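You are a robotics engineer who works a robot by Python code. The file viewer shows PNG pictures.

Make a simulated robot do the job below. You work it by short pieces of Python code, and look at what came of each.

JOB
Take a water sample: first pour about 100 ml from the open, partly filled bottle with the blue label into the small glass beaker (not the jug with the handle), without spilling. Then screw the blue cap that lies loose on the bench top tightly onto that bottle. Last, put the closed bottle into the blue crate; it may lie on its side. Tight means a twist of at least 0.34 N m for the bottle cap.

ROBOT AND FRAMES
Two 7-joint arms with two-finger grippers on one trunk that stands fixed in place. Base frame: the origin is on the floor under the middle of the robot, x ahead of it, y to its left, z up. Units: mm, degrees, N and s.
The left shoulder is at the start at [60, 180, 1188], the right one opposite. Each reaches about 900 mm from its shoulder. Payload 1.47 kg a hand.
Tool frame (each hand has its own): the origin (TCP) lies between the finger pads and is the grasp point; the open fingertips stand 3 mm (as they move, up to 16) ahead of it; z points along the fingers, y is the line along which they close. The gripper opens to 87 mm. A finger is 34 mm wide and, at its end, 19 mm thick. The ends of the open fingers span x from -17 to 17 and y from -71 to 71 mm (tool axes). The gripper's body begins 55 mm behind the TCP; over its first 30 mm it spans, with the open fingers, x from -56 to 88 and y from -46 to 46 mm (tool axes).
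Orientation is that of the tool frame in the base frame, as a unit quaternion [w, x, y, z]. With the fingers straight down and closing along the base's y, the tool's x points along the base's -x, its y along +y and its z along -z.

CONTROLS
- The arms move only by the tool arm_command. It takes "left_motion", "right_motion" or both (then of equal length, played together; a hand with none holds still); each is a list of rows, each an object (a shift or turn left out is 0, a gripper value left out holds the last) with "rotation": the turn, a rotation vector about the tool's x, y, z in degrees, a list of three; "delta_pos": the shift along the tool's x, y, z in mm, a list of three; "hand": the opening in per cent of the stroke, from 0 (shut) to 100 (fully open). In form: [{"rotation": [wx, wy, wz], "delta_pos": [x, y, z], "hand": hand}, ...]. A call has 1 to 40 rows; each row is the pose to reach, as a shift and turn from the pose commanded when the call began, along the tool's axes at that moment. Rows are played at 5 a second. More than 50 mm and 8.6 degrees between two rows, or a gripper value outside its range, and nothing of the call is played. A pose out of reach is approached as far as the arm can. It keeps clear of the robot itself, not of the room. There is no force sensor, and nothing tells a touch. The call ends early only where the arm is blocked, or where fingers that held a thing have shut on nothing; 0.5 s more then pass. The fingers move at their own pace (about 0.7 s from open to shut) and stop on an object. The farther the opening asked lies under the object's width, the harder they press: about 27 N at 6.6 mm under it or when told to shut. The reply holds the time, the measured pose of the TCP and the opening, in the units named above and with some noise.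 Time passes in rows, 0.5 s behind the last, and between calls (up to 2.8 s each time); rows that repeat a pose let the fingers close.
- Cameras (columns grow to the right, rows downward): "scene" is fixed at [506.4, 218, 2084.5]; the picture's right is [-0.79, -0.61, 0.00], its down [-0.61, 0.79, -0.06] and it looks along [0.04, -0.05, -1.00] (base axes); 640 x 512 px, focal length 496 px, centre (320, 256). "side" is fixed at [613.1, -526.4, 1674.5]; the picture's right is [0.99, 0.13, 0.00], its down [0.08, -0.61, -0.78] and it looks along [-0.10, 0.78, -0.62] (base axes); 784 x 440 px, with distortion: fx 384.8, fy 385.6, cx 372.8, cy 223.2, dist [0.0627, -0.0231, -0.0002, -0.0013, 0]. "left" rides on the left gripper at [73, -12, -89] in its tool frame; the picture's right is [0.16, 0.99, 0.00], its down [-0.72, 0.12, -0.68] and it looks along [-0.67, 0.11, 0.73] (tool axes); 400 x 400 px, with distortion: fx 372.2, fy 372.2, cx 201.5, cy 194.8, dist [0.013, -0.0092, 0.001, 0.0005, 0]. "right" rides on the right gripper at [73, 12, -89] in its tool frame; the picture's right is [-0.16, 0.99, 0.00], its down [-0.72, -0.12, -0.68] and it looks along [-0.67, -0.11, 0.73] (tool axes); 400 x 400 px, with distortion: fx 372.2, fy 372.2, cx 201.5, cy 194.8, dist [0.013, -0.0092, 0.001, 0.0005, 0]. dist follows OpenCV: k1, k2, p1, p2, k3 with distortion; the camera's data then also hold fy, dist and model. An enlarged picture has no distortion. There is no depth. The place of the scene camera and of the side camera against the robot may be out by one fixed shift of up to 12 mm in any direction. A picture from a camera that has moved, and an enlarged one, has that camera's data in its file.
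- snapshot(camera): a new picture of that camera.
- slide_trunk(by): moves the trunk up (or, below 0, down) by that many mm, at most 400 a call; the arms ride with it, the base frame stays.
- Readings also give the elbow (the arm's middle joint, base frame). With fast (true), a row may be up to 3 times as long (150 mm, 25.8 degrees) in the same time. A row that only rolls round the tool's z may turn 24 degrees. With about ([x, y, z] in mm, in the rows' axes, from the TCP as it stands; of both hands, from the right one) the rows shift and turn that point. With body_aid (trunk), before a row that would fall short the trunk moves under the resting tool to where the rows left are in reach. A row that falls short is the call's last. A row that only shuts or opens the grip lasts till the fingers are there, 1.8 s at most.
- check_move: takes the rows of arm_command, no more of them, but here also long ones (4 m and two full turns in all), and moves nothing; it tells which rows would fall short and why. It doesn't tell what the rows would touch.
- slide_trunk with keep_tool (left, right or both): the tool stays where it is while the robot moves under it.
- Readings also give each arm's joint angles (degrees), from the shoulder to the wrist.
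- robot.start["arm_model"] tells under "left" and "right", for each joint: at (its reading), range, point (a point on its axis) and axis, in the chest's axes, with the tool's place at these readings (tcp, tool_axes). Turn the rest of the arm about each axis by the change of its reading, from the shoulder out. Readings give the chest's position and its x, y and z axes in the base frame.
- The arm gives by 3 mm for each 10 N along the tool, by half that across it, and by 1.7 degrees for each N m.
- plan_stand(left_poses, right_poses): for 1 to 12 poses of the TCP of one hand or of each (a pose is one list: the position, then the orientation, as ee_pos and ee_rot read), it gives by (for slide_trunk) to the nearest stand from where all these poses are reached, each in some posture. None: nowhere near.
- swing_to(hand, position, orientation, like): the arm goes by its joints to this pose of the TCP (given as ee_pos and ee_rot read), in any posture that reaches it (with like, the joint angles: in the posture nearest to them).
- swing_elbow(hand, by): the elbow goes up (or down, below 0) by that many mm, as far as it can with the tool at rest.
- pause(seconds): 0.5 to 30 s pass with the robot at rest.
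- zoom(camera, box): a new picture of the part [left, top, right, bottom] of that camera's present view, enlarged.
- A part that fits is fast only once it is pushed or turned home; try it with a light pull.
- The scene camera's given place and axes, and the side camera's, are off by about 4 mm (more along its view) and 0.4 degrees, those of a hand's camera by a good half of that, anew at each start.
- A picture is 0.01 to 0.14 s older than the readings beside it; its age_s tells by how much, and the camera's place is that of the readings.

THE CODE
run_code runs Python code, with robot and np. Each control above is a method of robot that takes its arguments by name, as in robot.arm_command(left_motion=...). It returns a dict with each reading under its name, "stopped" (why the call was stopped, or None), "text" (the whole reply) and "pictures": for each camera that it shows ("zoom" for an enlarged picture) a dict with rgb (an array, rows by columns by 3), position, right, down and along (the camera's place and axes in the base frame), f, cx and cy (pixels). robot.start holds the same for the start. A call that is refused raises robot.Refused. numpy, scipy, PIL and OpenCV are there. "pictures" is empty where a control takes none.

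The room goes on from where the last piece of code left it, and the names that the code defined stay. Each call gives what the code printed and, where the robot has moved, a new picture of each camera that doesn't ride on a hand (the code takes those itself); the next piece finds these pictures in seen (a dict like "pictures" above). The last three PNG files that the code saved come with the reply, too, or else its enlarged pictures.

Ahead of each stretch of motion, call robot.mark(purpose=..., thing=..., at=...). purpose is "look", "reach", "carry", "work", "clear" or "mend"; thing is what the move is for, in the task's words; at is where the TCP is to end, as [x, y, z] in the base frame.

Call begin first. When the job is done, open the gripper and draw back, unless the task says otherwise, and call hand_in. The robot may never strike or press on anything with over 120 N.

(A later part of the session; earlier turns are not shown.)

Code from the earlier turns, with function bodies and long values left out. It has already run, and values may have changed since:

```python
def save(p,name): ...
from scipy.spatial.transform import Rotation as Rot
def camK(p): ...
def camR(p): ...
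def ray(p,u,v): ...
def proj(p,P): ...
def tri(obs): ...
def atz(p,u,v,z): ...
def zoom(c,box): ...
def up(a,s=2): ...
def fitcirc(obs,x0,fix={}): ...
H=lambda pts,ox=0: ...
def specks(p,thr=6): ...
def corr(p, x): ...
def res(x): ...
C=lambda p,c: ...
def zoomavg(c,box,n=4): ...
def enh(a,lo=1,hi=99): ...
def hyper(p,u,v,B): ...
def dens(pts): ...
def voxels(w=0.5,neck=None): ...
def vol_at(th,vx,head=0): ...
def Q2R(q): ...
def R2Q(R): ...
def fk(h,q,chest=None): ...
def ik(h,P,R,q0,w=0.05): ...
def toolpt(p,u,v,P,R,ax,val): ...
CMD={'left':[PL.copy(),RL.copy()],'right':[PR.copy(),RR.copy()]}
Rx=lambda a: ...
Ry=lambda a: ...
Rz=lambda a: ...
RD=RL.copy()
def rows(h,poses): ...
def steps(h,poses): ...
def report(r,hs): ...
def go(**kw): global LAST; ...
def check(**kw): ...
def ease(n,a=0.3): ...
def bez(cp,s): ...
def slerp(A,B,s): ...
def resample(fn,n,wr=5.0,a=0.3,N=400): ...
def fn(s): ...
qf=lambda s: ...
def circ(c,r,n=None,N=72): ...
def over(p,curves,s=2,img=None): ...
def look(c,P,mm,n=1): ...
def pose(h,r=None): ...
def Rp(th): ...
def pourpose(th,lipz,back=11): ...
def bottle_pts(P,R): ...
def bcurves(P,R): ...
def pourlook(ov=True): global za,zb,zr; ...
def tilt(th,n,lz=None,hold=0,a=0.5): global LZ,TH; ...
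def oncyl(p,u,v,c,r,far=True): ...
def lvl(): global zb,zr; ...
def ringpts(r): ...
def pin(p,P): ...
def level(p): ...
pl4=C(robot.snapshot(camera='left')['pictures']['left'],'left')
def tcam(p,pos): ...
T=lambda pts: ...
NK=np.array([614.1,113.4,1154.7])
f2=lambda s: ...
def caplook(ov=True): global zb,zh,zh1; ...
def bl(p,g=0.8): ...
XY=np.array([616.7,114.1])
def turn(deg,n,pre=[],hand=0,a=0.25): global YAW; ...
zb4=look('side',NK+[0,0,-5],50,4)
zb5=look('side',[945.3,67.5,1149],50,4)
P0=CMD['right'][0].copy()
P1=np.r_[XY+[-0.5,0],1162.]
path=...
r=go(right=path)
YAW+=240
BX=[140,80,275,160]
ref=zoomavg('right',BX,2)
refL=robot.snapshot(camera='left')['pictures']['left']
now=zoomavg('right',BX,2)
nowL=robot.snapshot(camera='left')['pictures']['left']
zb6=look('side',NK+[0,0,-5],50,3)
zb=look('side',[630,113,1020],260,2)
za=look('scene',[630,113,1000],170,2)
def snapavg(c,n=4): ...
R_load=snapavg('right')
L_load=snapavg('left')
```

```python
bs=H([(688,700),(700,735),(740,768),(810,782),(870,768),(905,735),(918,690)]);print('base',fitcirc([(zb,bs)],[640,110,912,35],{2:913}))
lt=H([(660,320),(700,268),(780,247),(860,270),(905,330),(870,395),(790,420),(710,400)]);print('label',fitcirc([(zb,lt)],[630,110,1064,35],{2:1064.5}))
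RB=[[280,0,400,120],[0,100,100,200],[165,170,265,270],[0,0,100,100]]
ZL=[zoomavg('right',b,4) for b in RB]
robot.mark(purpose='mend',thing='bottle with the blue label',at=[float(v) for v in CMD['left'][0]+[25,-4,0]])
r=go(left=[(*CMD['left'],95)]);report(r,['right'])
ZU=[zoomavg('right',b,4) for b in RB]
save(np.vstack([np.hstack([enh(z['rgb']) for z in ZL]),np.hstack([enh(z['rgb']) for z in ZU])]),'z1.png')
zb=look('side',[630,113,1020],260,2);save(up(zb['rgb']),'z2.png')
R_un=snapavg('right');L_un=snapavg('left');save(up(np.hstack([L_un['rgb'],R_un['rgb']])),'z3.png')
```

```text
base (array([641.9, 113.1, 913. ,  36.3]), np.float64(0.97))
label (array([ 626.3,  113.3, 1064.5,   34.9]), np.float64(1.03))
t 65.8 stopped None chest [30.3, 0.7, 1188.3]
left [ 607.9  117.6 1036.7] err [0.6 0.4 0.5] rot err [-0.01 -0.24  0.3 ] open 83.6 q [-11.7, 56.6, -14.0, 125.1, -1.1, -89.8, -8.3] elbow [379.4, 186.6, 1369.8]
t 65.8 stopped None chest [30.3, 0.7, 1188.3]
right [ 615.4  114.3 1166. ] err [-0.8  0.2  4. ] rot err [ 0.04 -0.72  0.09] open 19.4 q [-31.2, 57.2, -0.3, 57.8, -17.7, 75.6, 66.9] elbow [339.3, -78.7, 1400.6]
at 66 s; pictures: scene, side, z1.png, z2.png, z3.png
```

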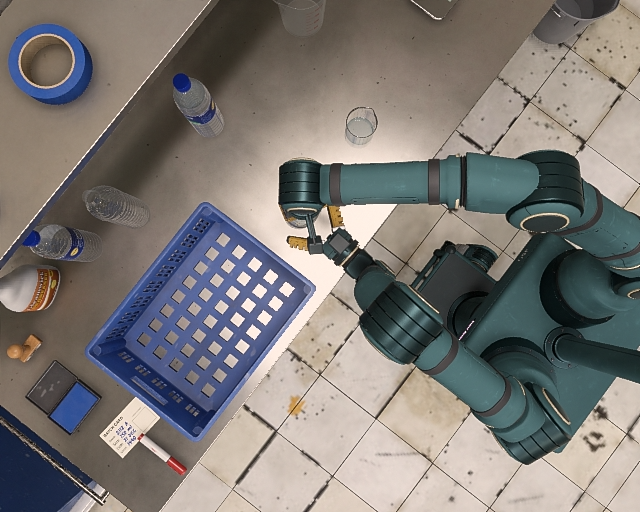

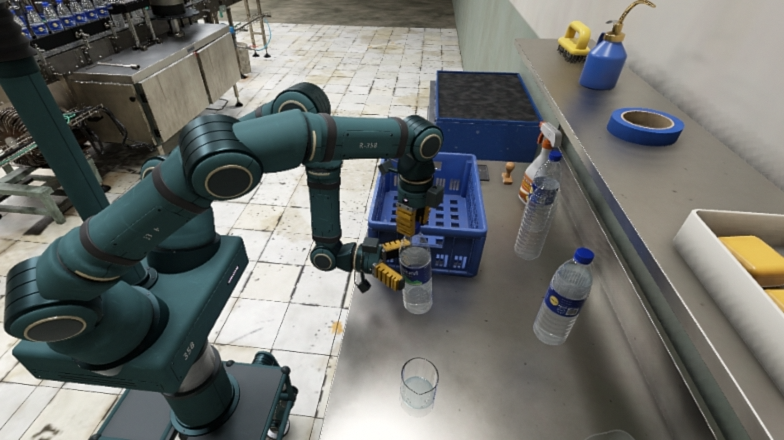

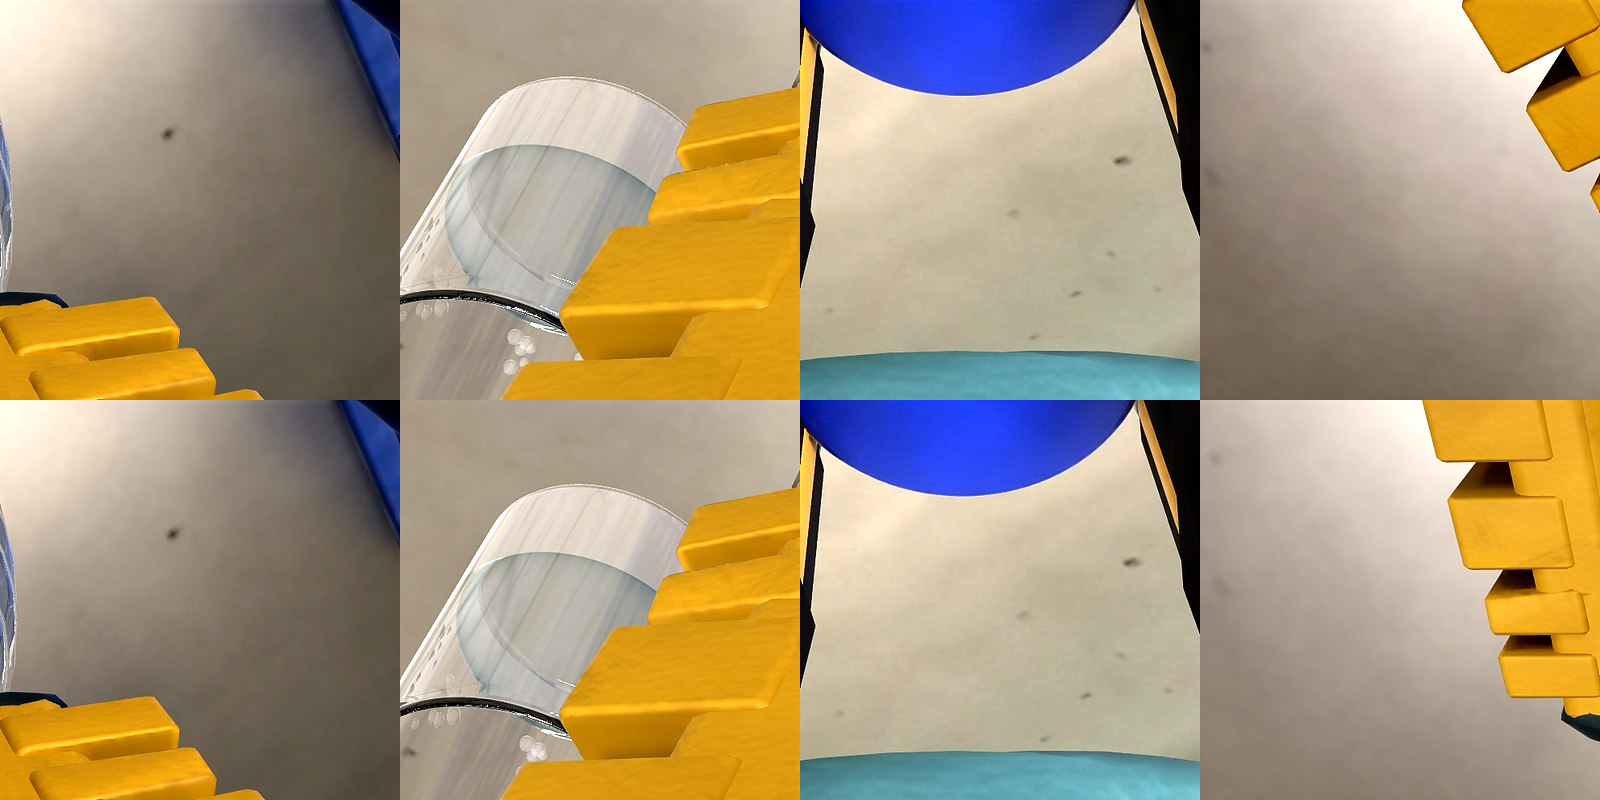

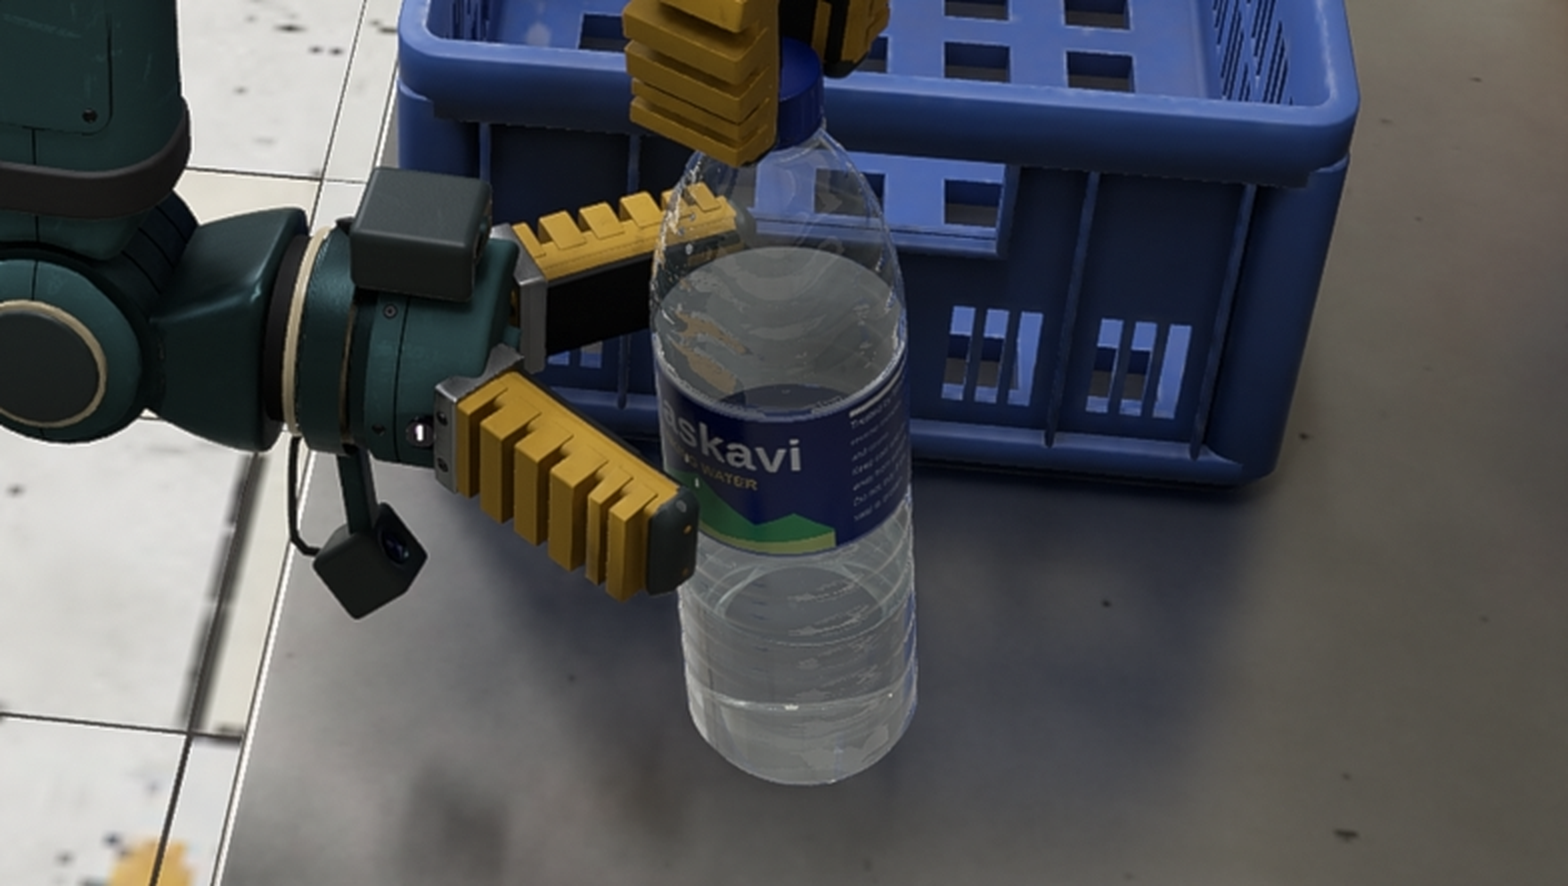

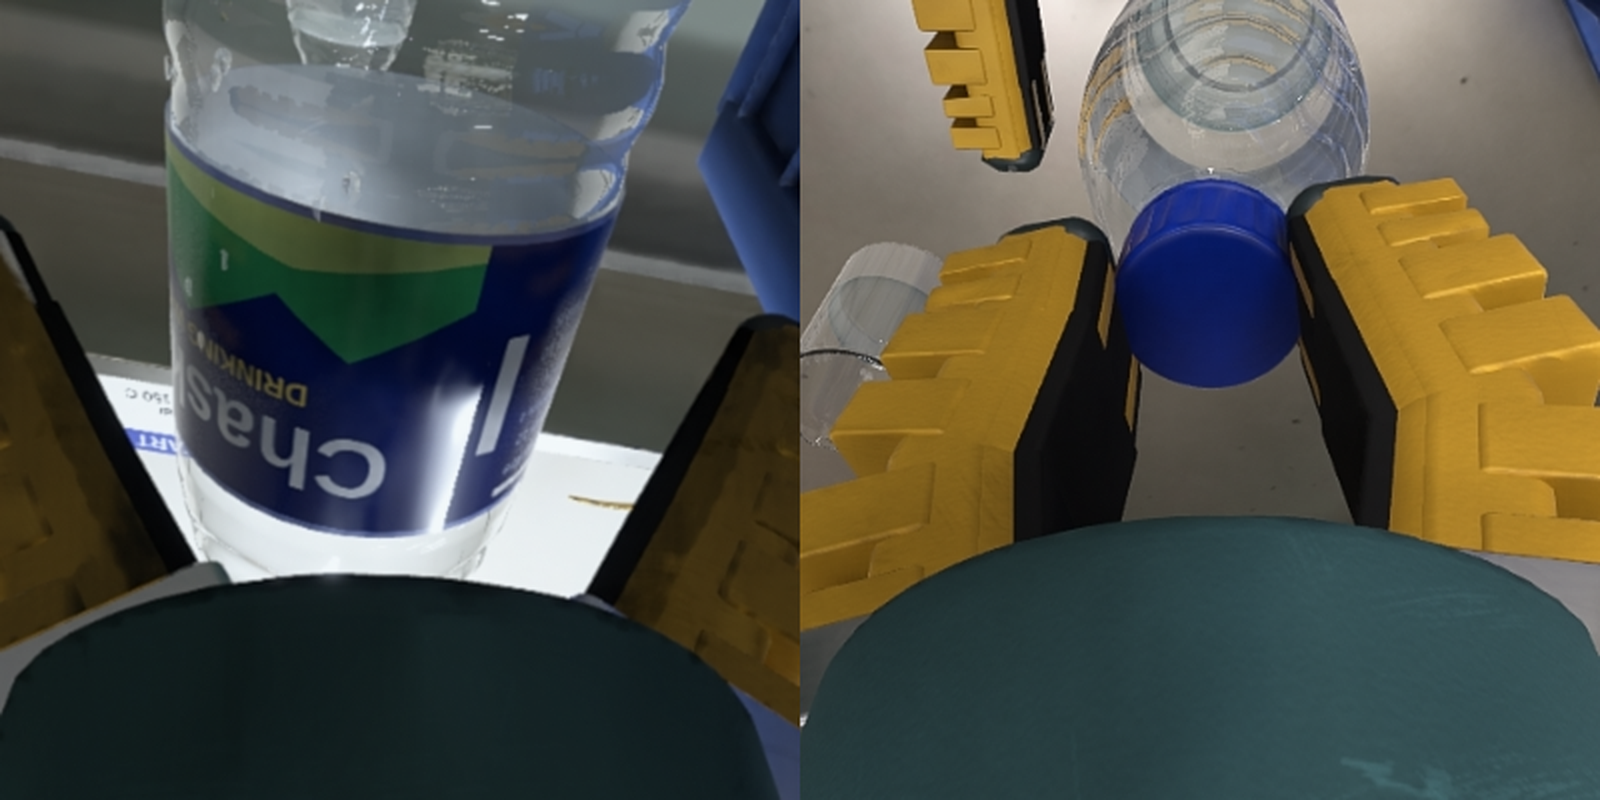

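```python
Pr0,Rr0=CMD['right'];Pl0,Rl0=CMD['left']
Pr1=Pr0+[28.3,-0.3,0];Pl1=np.array([641.,116.2,1037])
e=ease(6,0.5)
robot.mark(purpose='mend',thing='bottle with the blue label',at=[float(v) for v in Pl1])
r=go(right=[(Pr0+(Pr1-Pr0)*s,Rr0,0) for s in e],left=[(Pl0+(Pl1-Pl0)*s,Rl0,95) for s in e])
cs2=[circ([643,113,z],rr) for z,rr in [(913,35.6),(1011,35.6),(1064.6,35.6),(1138.2,16.1)]]
zb=look('side',[640,113,1020],260,2);save(over(zb,cs2),'z1.png')
R_un=snapavg('right');L_un=snapavg('left');save(np.hstack([over(L_un,cs2),up(pl4['rgb'])]),'z2.png')
now=zoomavg('right',BX,2);save(up(np.hstack([bl(ref),bl(now)])),'z3.png')
```

```text
t 67.5 stopped None chest [30.4, 0.8, 1188.2]
right [ 642.4  113.9 1164.5] err [-2.1  0.1  2.5] rot err [ 0.17  0.19 -0.02] open 18.3 q [-29.8, 63.3, -0.2, 45.7, -17.1, 81.8, 63.7] elbow [356.0, -62.7, 1367.4]
left [ 641.3  116.  1037.5] err [ 0.3 -0.2  0.5] rot err [-0.02 -0.4   0.14] open 83.6 q [-11.3, 57.3, -13.9, 119.0, -1.2, -84.3, -8.2] elbow [380.6, 184.3, 1362.9]
at 67 s; pictures: scene, side, z1.png, z2.png, z3.png
```

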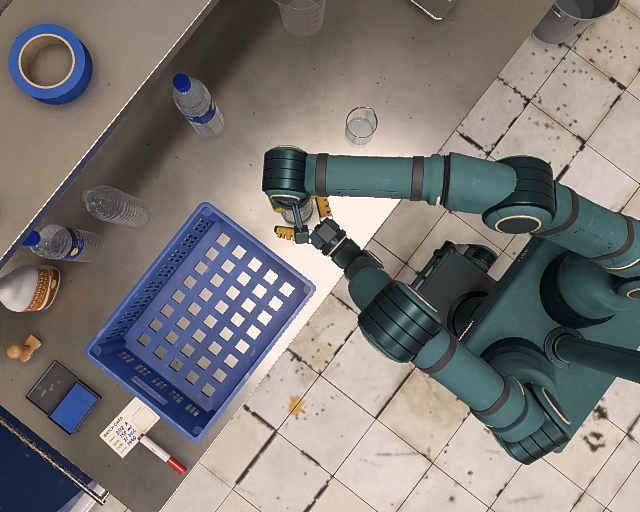

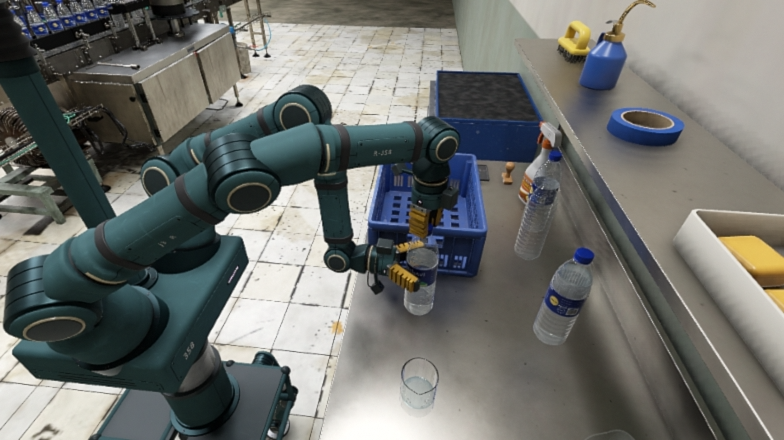

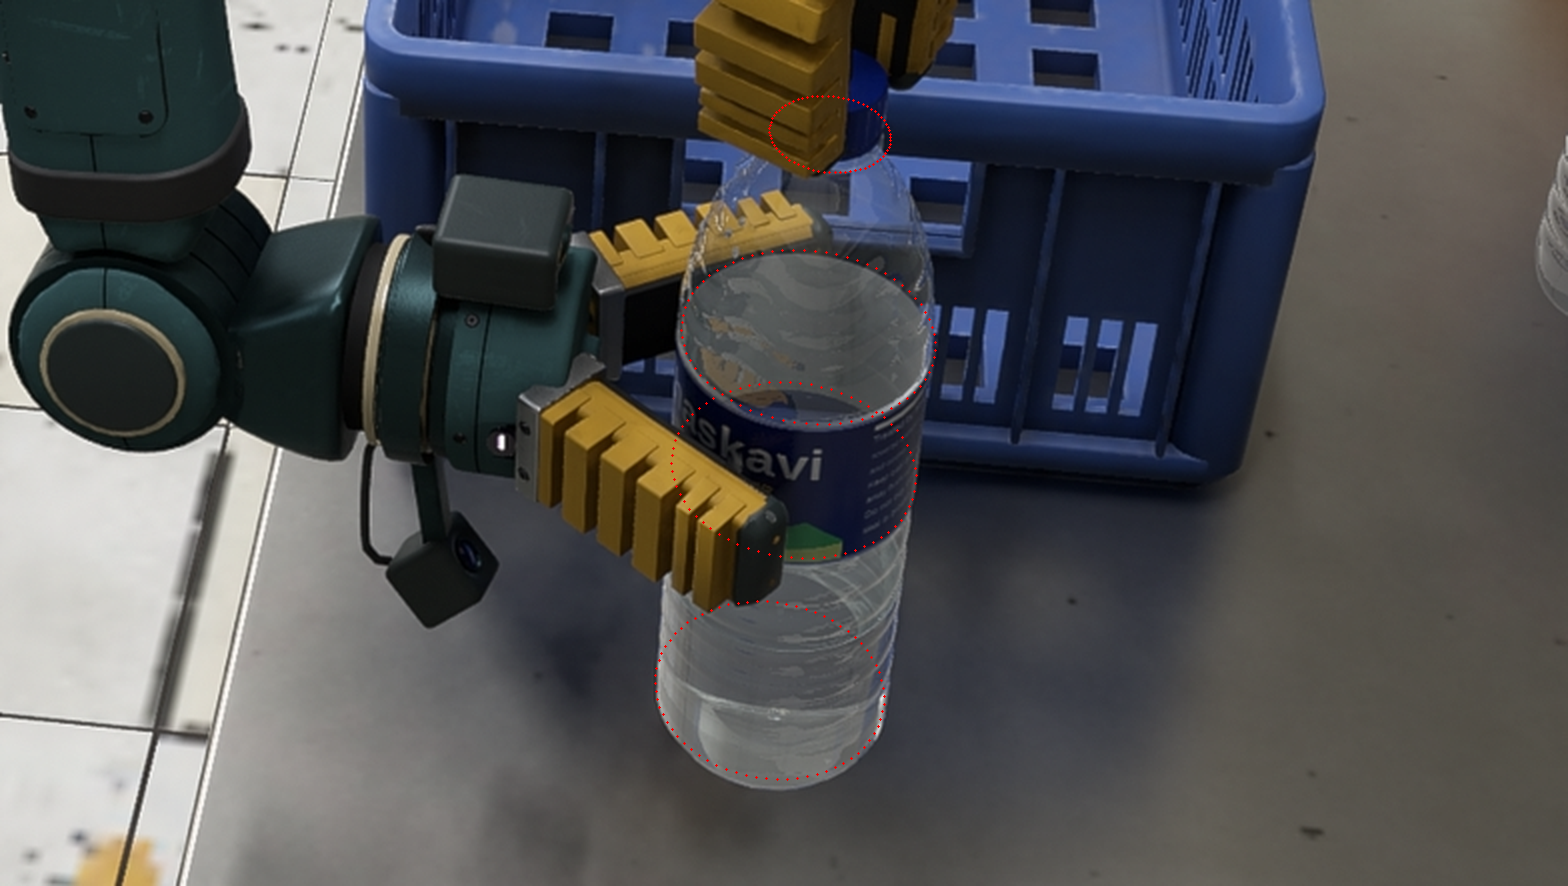

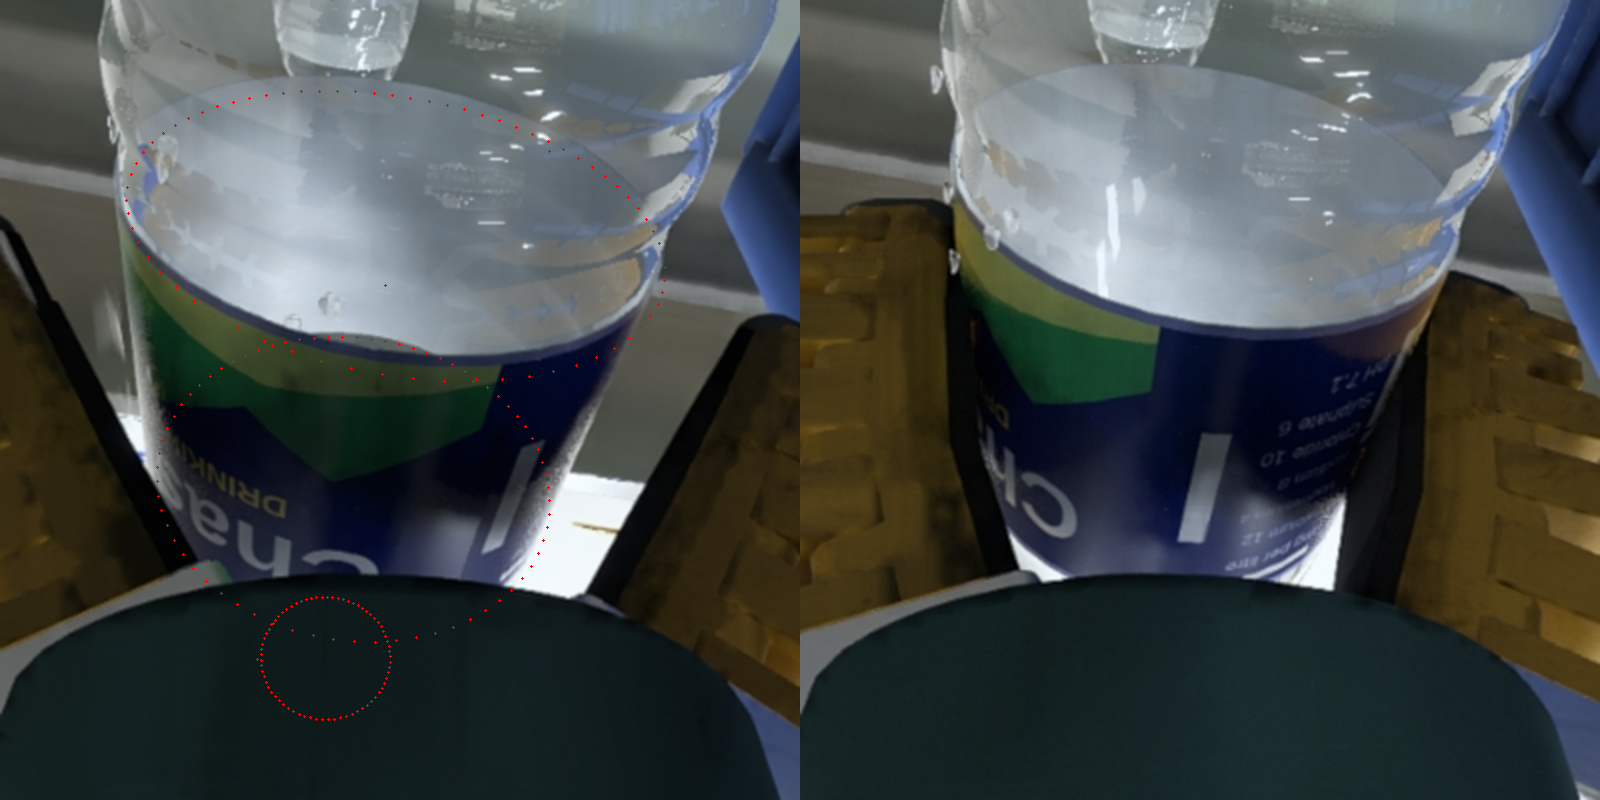

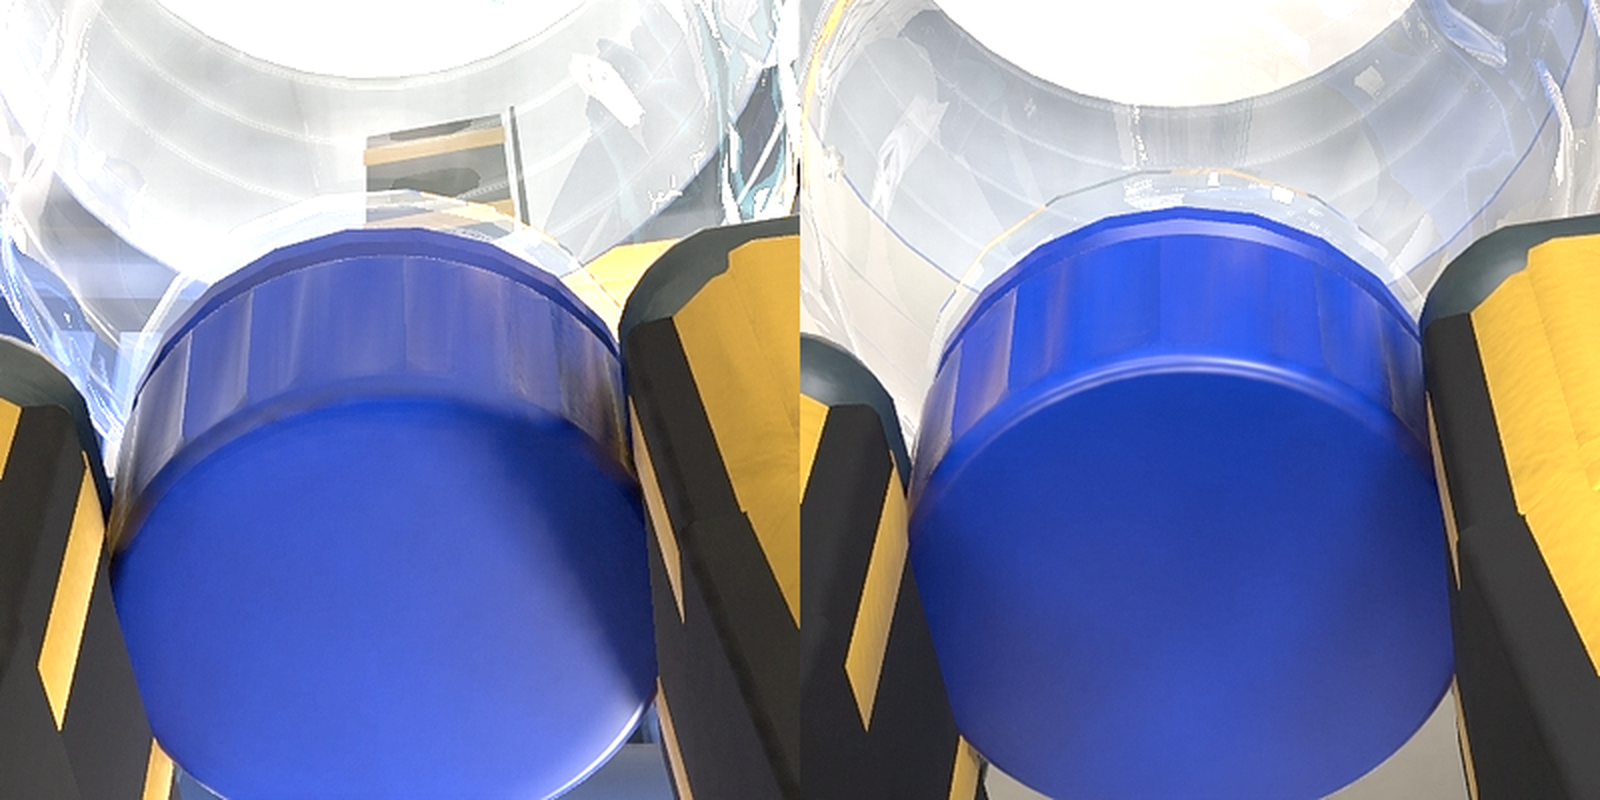

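```python
Pl2=Pl1+[0,-1,0]
r=go(left=[(Pl2,Rl0,80),(Pl2,Rl0,54)]);report(r,['right'])
def yawerr(h):
    p=robot.snapshot(camera=h)['pictures'][h];return p,camR(p)@CMD[h][1]
ref=zoomavg('right',BX,2);refL,ML0=yawerr('left');_,MR0=yawerr('right')
robot.mark(purpose='work',thing='screw the blue cap tight',at=[float(v) for v in Pr1])
def twistlook():
    now=zoomavg('right',BX,2);nowL,ML=yawerr('left');_,MR=yawerr('right')
    print('give right (tool axes)',Rot.from_matrix(MR.T@MR0).as_rotvec(degrees=True).round(2),'left',Rot.from_matrix(ML.T@ML0).as_rotvec(degrees=True).round(2))
    save(up(np.hstack([bl(ref),bl(now)])),'z1.png');save(up(np.hstack([refL['rgb'],nowL['rgb']])),'z2.png')
turn(10,4,a=0.3);twistlook()
```

```text
t 68.3 stopped None chest [30.4, 0.8, 1188.3]
left [ 640.9  115.5 1037.3] err [-0.1  0.3  0.3] rot err [-0.01 -0.24  0.3 ] open 64.3 q [-11.4, 57.3, -13.8, 118.9, -0.9, -84.3, -8.3] elbow [379.6, 183.8, 1362.7]
t 68.3 stopped None chest [30.4, 0.8, 1188.3]
right [ 642.8  113.8 1164.4] err [-1.7  0.   2.4] rot err [ 0.14  0.08 -0.02] open 18.3 q [-29.8, 63.2, -0.2, 45.7, -17.1, 81.7, 63.7] elbow [356.0, -62.7, 1367.4]
(np.float64(0.0), np.float64(3.1))
t 69.4 stopped None chest [30.2, 0.7, 1188.3]
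right [ 644.7  114.9 1164.1] err [0.2 1.1 2.1] rot err [ 0.06 -0.51  1.21] open 18.7 q [-30.6, 63.2, -2.1, 45.7, -16.0, 81.1, 72.2] elbow [357.5, -60.9, 1371.2]
t 69.4 stopped None chest [30.2, 0.7, 1188.3]
left [ 639.7  115.  1037.8] err [-1.3 -0.2  0.8] rot err [-0.1  -0.4  -0.75] open 59.5 q [-11.2, 57.2, -14.1, 119.2, -2.5, -84.5, -7.8] elbow [378.0, 185.6, 1362.5]
["right joints allow a turn about the tool's z of: [110.0, -260.0]"]
give right (tool axes) [-0.23 -0.7  -0.97] left [ 1.09 -0.19 -0.12]
at 69 s; pictures: scene, side, z1.png, z2.png
```

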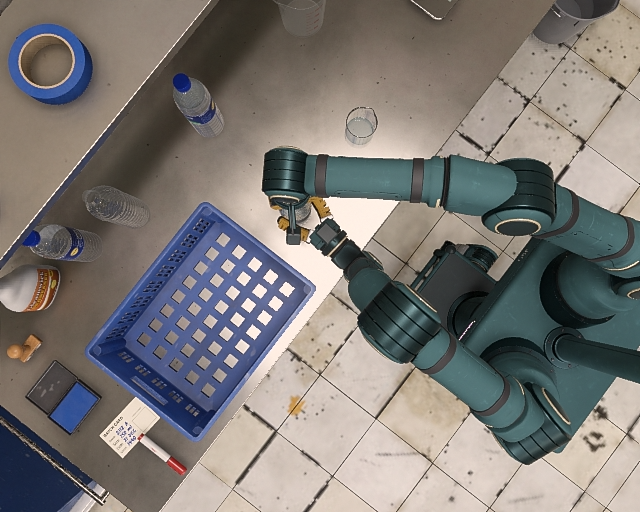

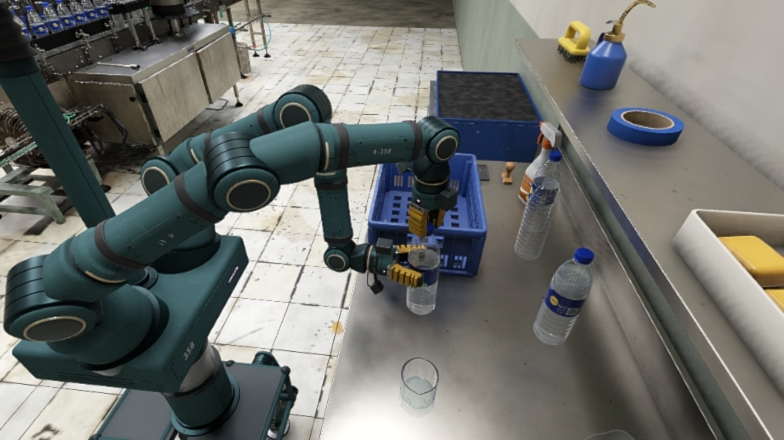

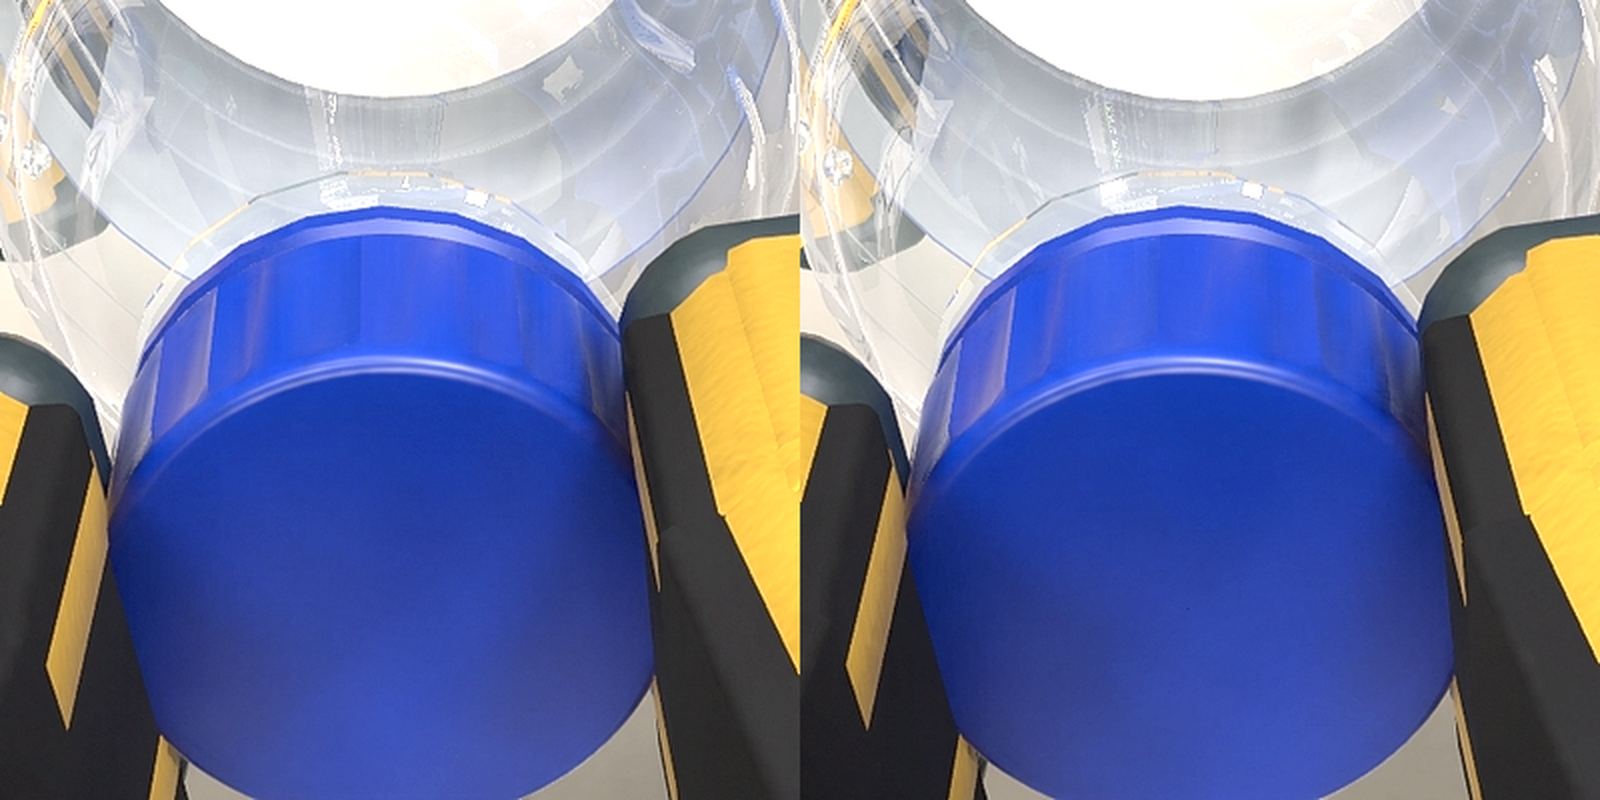

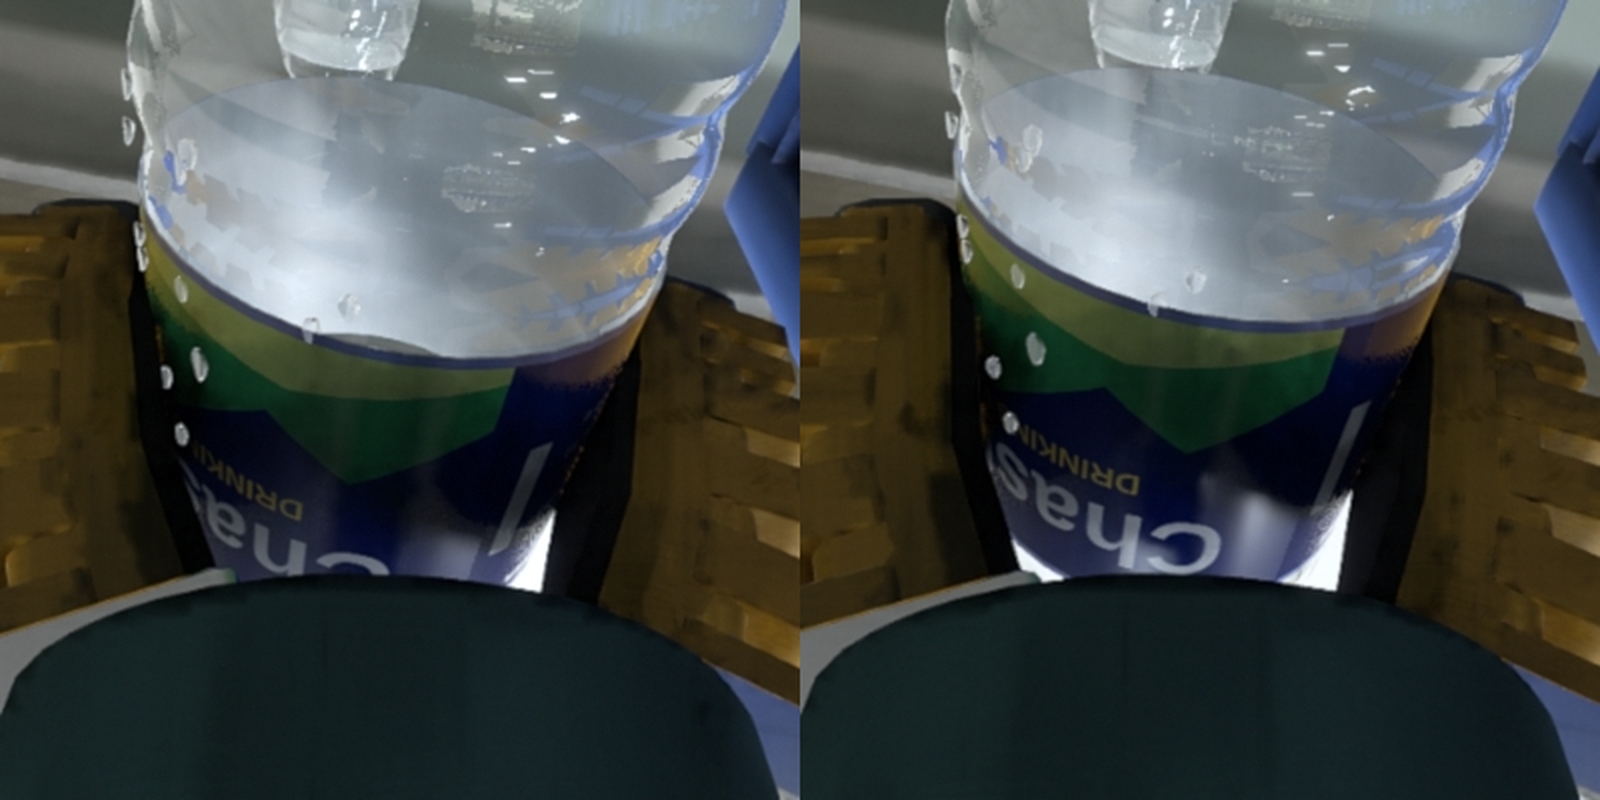

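```python
Pr0,Rr0=CMD['right'];PE=np.array([530.,-90,1270])
robot.mark(purpose='clear',thing='blue cap',at=[float(v) for v in PE])
path=[(Pr0,Rr0,58)]+[(bez([Pr0,Pr0+[0,0,90],PE],s),Rr0,58+42*min(1,2*s)) for s in ease(11,0.45)];print(steps('right',path))
r=go(right=path);report(r,['left'])
zb=look('side',[645,113,1035],270,2);za=look('scene',[645,113,1100],110,2)
save(up(zb['rgb']),'z1.png');save(up(za['rgb']),'z2.png')
zb6=look('side',[644,112,1149],50,3);save(up(enh(zb6['rgb'].astype(float)**0.6)),'z3.png')
```

```text
(np.float64(43.7), np.float64(0.0))
t 72.8 stopped None chest [30.6, 0.8, 1188.3]
right [ 529.4  -87.8 1271.6] err [-0.6  2.2  1.6] rot err [0.   0.   0.12] open 87.1 q [-24.9, 23.2, -5.3, 89.2, -17.2, 75.4, 65.3] elbow [223.9, -219.3, 1514.3]
t 72.8 stopped None chest [30.6, 0.8, 1188.3]
left [ 641.3  114.6 1036.7] err [ 0.3 -0.6 -0.3] rot err [ 0.07 -0.25  0.22] open 59.3 q [-11.4, 57.2, -13.9, 119.0, -1.0, -84.2, -8.3] elbow [381.9, 185.4, 1364.3]
at 73 s; pictures: scene, side, z1.png, z2.png, z3.png
```

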